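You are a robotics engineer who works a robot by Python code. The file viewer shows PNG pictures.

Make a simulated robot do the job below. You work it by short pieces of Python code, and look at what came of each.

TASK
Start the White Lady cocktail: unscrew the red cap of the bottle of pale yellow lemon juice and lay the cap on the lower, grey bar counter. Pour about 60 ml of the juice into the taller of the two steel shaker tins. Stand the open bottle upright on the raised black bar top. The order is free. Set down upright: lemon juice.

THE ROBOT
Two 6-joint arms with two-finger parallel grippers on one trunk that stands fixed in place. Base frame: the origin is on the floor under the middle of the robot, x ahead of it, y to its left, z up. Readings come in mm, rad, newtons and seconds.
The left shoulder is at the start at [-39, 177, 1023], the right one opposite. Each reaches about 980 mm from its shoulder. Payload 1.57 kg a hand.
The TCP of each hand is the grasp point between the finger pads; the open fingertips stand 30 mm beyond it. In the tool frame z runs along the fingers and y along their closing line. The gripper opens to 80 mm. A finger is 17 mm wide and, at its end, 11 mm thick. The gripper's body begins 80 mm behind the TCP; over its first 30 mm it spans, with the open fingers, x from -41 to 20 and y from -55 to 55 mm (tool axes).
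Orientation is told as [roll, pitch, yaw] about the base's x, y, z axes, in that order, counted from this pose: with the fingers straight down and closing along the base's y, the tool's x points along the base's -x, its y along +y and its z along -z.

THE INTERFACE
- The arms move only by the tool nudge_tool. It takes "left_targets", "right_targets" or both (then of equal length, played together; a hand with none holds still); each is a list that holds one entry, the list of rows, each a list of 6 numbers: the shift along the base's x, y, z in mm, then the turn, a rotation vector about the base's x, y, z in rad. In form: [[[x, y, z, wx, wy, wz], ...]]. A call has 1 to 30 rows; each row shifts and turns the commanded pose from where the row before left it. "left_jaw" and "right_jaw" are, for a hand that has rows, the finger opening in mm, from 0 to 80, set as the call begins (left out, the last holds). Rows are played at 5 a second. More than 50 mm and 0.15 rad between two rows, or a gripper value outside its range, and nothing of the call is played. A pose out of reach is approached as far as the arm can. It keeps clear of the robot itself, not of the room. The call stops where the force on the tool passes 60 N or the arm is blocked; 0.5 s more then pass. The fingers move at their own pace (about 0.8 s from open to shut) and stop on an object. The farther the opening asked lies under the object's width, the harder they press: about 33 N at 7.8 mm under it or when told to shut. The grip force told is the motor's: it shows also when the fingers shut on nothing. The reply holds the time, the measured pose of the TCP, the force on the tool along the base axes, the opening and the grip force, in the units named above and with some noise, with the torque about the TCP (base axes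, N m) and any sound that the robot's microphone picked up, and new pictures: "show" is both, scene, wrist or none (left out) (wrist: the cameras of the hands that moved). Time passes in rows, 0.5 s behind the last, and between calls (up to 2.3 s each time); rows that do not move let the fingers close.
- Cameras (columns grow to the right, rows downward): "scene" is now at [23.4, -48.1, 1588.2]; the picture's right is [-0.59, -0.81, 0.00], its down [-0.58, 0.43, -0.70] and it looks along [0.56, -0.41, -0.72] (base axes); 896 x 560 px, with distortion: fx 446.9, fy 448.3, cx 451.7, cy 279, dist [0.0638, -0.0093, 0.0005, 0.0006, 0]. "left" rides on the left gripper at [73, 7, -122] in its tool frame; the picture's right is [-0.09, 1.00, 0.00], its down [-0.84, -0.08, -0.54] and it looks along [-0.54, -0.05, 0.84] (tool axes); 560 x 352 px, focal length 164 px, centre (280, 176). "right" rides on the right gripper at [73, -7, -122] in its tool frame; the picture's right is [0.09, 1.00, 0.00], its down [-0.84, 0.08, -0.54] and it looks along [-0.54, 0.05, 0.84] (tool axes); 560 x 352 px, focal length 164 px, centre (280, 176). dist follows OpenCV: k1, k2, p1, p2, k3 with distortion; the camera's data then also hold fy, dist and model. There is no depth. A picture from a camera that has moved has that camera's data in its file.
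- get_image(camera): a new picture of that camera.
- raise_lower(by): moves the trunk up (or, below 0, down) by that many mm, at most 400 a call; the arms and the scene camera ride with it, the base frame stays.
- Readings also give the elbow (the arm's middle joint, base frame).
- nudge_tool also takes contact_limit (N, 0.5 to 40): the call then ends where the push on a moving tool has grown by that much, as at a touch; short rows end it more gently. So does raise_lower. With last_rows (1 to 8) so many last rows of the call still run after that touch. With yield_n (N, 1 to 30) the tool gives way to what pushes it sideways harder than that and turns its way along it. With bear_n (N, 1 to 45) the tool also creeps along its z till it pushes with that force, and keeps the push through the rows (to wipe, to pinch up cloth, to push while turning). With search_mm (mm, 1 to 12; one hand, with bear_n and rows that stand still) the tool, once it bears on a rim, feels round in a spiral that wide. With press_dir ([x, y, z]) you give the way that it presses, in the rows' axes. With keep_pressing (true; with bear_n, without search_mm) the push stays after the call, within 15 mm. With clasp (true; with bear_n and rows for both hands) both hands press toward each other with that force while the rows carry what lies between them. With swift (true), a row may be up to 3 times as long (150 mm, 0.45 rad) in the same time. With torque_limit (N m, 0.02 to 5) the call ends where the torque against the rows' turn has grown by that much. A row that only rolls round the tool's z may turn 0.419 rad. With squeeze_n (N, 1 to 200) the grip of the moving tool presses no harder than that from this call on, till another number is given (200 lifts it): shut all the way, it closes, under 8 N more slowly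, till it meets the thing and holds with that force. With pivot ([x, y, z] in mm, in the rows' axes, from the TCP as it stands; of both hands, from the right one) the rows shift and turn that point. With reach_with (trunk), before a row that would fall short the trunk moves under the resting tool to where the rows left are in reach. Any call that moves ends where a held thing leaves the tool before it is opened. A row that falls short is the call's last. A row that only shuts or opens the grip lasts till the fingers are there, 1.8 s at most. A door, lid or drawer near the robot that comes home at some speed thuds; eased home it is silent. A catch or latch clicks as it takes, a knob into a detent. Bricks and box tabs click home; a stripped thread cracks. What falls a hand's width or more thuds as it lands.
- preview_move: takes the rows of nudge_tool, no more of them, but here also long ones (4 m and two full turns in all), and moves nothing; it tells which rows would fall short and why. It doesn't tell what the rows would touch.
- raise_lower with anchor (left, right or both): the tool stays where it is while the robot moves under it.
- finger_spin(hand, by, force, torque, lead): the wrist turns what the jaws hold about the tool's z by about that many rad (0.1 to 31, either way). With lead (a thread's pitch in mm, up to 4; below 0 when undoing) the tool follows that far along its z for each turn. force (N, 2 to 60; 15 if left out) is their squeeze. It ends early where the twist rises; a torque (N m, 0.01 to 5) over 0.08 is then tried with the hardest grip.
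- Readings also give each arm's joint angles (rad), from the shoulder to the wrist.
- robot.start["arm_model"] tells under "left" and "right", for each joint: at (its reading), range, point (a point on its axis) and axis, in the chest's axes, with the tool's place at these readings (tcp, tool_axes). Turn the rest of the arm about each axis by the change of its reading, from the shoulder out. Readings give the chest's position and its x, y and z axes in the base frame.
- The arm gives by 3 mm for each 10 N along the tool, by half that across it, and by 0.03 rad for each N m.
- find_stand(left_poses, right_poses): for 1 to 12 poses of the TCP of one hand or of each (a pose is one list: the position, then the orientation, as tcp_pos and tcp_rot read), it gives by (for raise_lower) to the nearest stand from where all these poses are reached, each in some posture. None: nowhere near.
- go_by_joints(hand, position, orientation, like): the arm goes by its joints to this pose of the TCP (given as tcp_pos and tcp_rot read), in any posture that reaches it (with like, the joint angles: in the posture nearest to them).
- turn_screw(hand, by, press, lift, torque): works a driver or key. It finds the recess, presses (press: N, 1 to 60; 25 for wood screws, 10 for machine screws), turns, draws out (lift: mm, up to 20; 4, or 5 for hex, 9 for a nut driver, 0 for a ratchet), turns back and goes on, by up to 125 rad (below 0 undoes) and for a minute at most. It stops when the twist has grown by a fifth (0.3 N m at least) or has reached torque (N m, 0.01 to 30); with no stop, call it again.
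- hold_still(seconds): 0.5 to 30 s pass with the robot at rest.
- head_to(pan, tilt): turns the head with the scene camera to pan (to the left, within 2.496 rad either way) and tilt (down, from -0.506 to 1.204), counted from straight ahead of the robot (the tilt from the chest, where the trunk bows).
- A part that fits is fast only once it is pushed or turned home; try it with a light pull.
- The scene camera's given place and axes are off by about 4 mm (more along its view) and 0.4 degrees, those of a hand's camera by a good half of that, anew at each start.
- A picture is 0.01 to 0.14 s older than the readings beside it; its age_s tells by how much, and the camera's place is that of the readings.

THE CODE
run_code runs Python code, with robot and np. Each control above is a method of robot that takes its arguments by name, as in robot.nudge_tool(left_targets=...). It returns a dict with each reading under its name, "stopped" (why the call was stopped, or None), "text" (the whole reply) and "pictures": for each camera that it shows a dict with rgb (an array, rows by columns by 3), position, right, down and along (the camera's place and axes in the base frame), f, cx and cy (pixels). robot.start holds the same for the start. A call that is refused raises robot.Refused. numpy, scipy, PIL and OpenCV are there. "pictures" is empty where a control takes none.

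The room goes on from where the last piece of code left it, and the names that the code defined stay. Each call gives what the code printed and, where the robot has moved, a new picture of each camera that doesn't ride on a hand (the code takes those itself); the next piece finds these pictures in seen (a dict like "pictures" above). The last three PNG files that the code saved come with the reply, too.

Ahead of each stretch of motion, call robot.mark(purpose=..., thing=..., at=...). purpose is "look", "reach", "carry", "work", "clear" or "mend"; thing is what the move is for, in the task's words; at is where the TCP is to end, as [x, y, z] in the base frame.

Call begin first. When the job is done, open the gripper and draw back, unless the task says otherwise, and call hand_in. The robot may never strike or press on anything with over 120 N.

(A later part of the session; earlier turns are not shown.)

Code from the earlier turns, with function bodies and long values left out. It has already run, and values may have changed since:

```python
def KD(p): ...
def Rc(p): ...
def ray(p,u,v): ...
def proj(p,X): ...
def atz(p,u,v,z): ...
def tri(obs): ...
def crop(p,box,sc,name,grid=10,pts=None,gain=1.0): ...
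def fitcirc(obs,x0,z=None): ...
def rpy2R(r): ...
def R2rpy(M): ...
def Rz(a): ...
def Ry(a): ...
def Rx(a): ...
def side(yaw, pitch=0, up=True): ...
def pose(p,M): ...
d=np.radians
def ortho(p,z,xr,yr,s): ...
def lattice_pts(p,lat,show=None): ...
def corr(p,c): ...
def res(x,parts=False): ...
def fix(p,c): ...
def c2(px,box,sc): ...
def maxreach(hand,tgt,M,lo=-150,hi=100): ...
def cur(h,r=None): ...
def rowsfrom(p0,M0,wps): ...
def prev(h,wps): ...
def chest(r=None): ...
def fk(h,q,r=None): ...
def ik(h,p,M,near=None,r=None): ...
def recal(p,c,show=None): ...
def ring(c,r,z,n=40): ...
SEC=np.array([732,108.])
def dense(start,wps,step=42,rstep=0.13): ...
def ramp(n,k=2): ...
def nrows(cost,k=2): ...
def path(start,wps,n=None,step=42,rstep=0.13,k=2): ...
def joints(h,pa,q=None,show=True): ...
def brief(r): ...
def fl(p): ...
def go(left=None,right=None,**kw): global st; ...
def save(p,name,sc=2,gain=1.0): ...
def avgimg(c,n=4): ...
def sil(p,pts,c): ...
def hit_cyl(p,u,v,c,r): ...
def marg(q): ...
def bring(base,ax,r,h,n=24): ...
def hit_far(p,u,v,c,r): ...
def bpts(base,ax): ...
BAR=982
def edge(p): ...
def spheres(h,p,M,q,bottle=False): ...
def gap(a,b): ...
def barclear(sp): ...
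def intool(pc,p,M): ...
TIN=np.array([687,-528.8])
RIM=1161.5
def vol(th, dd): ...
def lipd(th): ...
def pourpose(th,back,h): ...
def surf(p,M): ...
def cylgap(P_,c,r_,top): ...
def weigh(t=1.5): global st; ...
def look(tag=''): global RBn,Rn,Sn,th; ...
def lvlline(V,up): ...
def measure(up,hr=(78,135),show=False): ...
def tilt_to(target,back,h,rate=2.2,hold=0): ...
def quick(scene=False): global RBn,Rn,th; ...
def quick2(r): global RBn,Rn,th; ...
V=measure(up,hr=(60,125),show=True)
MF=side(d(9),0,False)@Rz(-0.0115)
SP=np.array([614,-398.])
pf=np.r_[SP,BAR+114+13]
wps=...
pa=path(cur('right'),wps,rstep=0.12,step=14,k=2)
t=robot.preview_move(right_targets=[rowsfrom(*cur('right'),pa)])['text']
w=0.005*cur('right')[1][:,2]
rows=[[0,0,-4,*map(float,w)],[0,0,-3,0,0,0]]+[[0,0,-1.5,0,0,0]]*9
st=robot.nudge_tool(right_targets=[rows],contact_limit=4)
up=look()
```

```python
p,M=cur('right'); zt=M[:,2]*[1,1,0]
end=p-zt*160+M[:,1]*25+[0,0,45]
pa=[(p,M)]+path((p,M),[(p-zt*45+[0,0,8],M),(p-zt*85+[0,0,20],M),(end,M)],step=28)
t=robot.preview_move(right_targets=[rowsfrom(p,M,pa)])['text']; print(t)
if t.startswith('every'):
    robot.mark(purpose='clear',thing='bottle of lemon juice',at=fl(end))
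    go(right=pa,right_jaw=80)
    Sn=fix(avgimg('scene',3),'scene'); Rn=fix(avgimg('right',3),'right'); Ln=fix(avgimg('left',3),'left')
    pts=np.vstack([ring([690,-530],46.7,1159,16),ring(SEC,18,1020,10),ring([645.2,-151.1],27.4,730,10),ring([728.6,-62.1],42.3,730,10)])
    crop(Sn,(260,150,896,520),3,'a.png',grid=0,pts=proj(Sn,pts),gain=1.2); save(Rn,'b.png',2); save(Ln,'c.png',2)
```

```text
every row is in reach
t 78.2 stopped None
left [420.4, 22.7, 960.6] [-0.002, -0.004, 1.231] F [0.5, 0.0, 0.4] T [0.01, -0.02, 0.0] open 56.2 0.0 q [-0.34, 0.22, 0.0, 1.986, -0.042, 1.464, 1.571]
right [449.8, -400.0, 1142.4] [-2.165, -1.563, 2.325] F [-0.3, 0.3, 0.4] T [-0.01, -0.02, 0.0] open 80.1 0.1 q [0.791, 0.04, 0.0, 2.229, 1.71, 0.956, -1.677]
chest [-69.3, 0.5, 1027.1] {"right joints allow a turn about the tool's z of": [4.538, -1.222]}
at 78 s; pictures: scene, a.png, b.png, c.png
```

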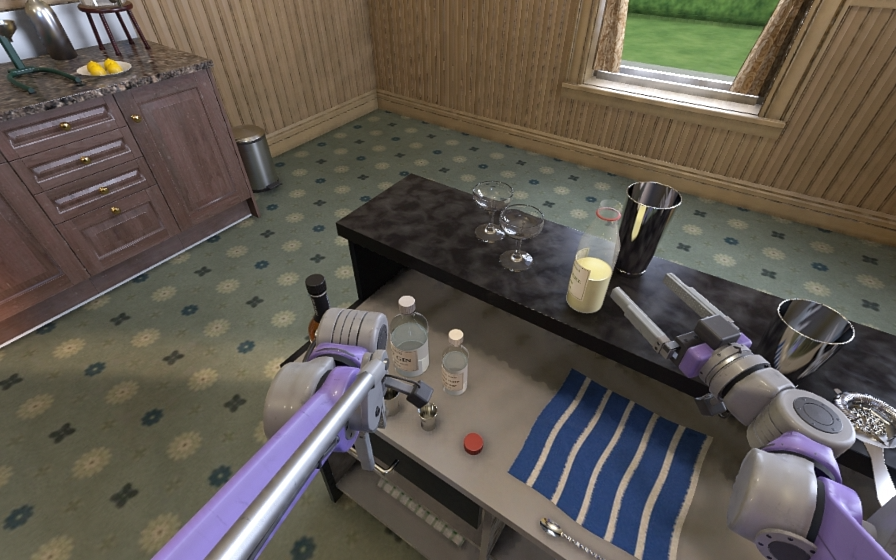

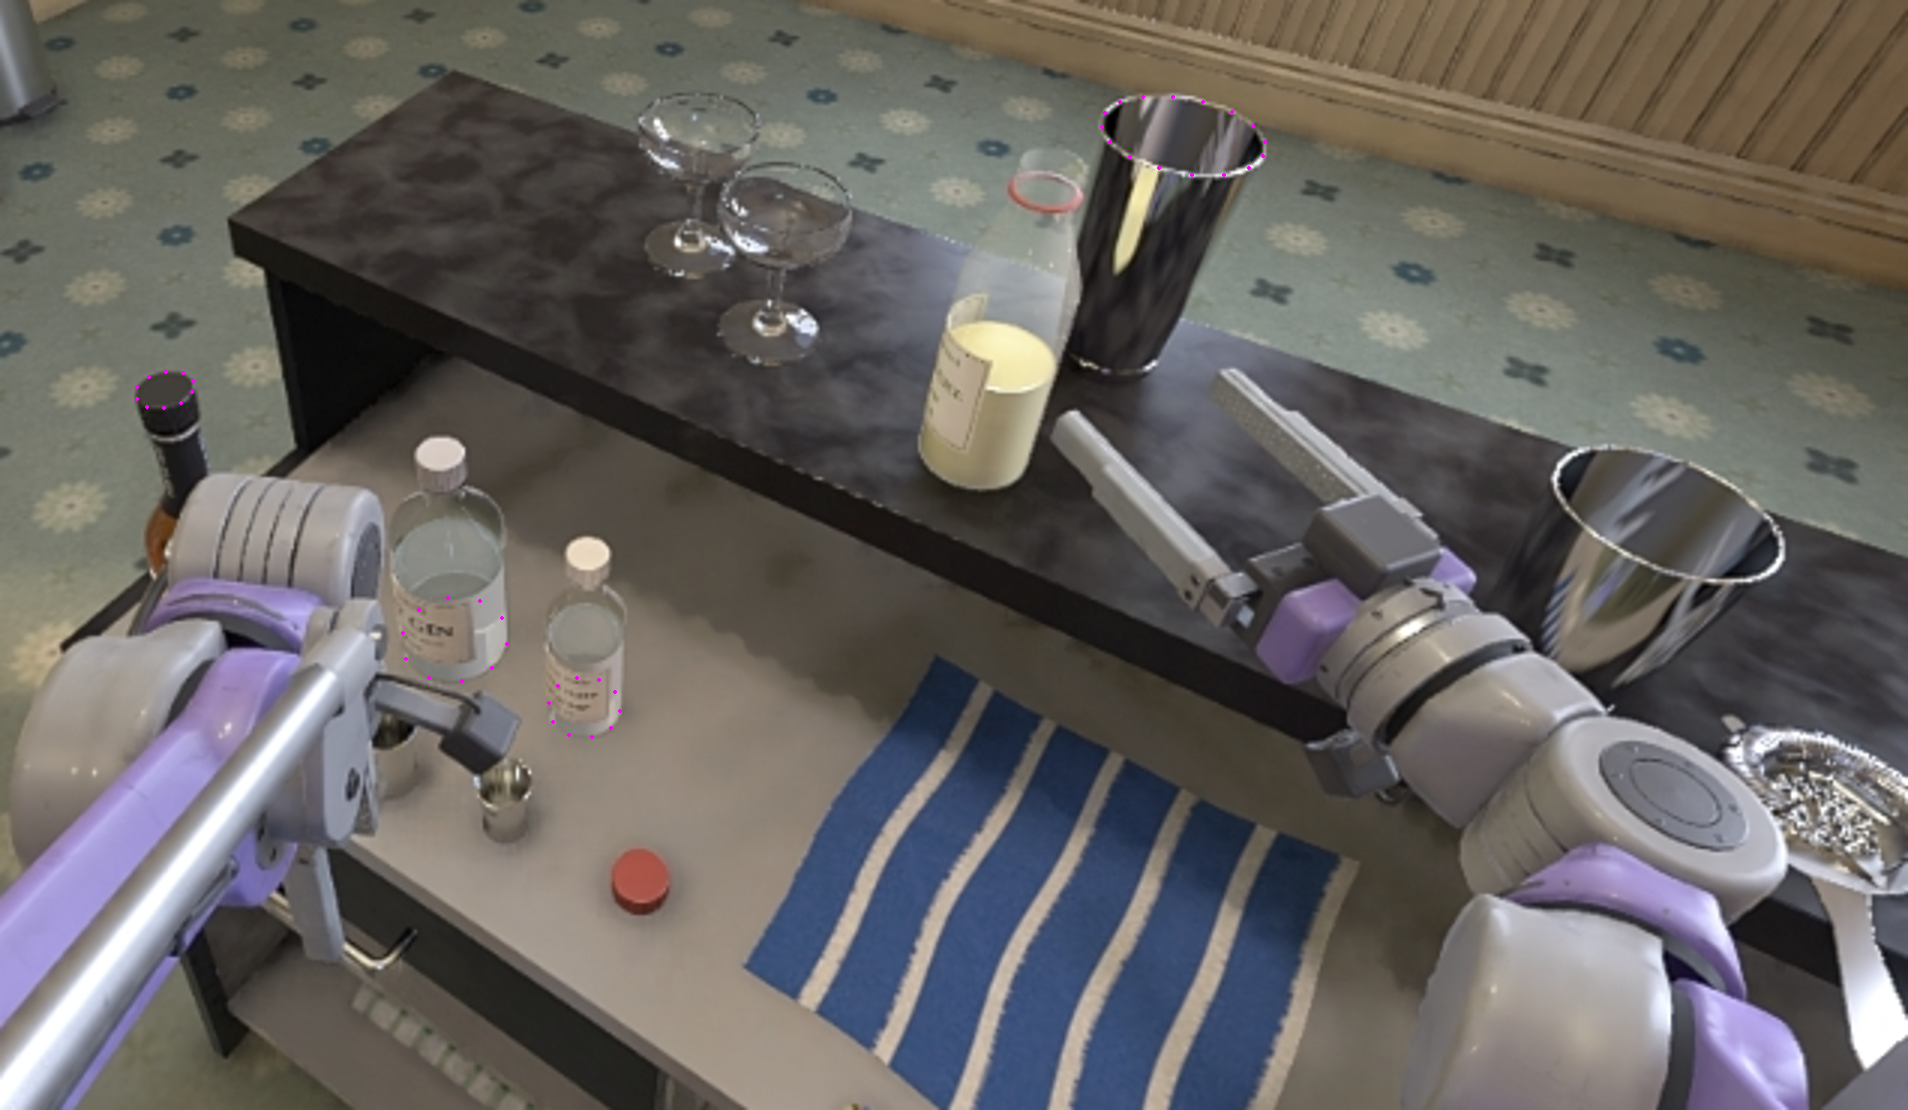

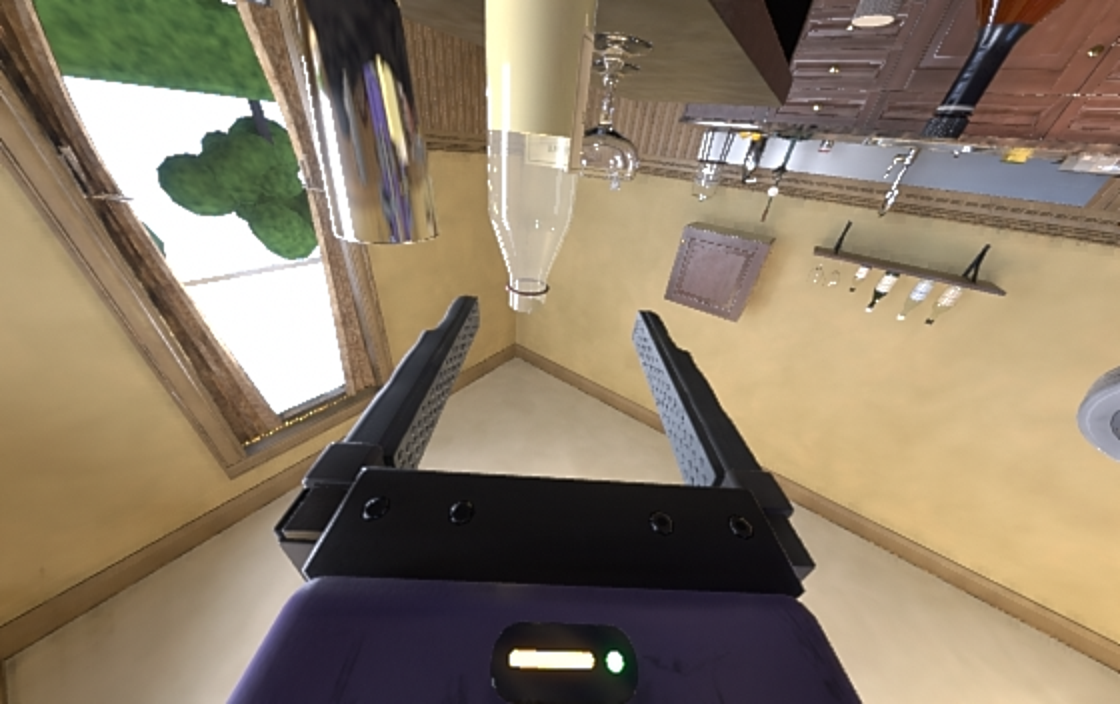

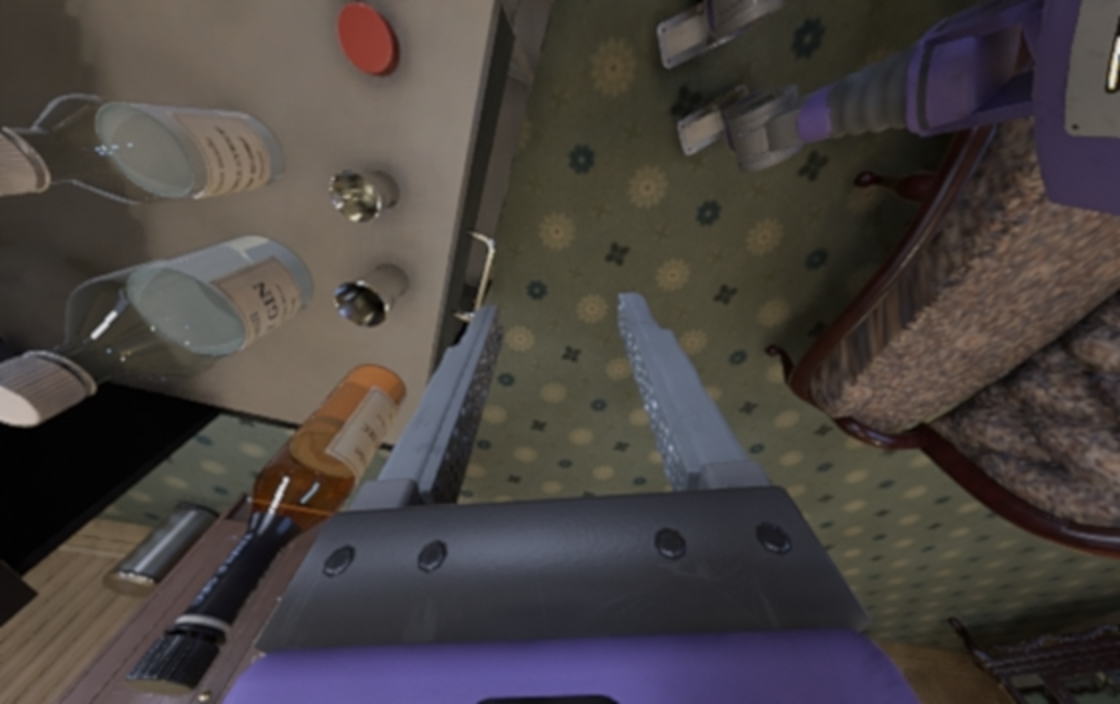

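Request:
hand_in()

```text
Handed in.
```

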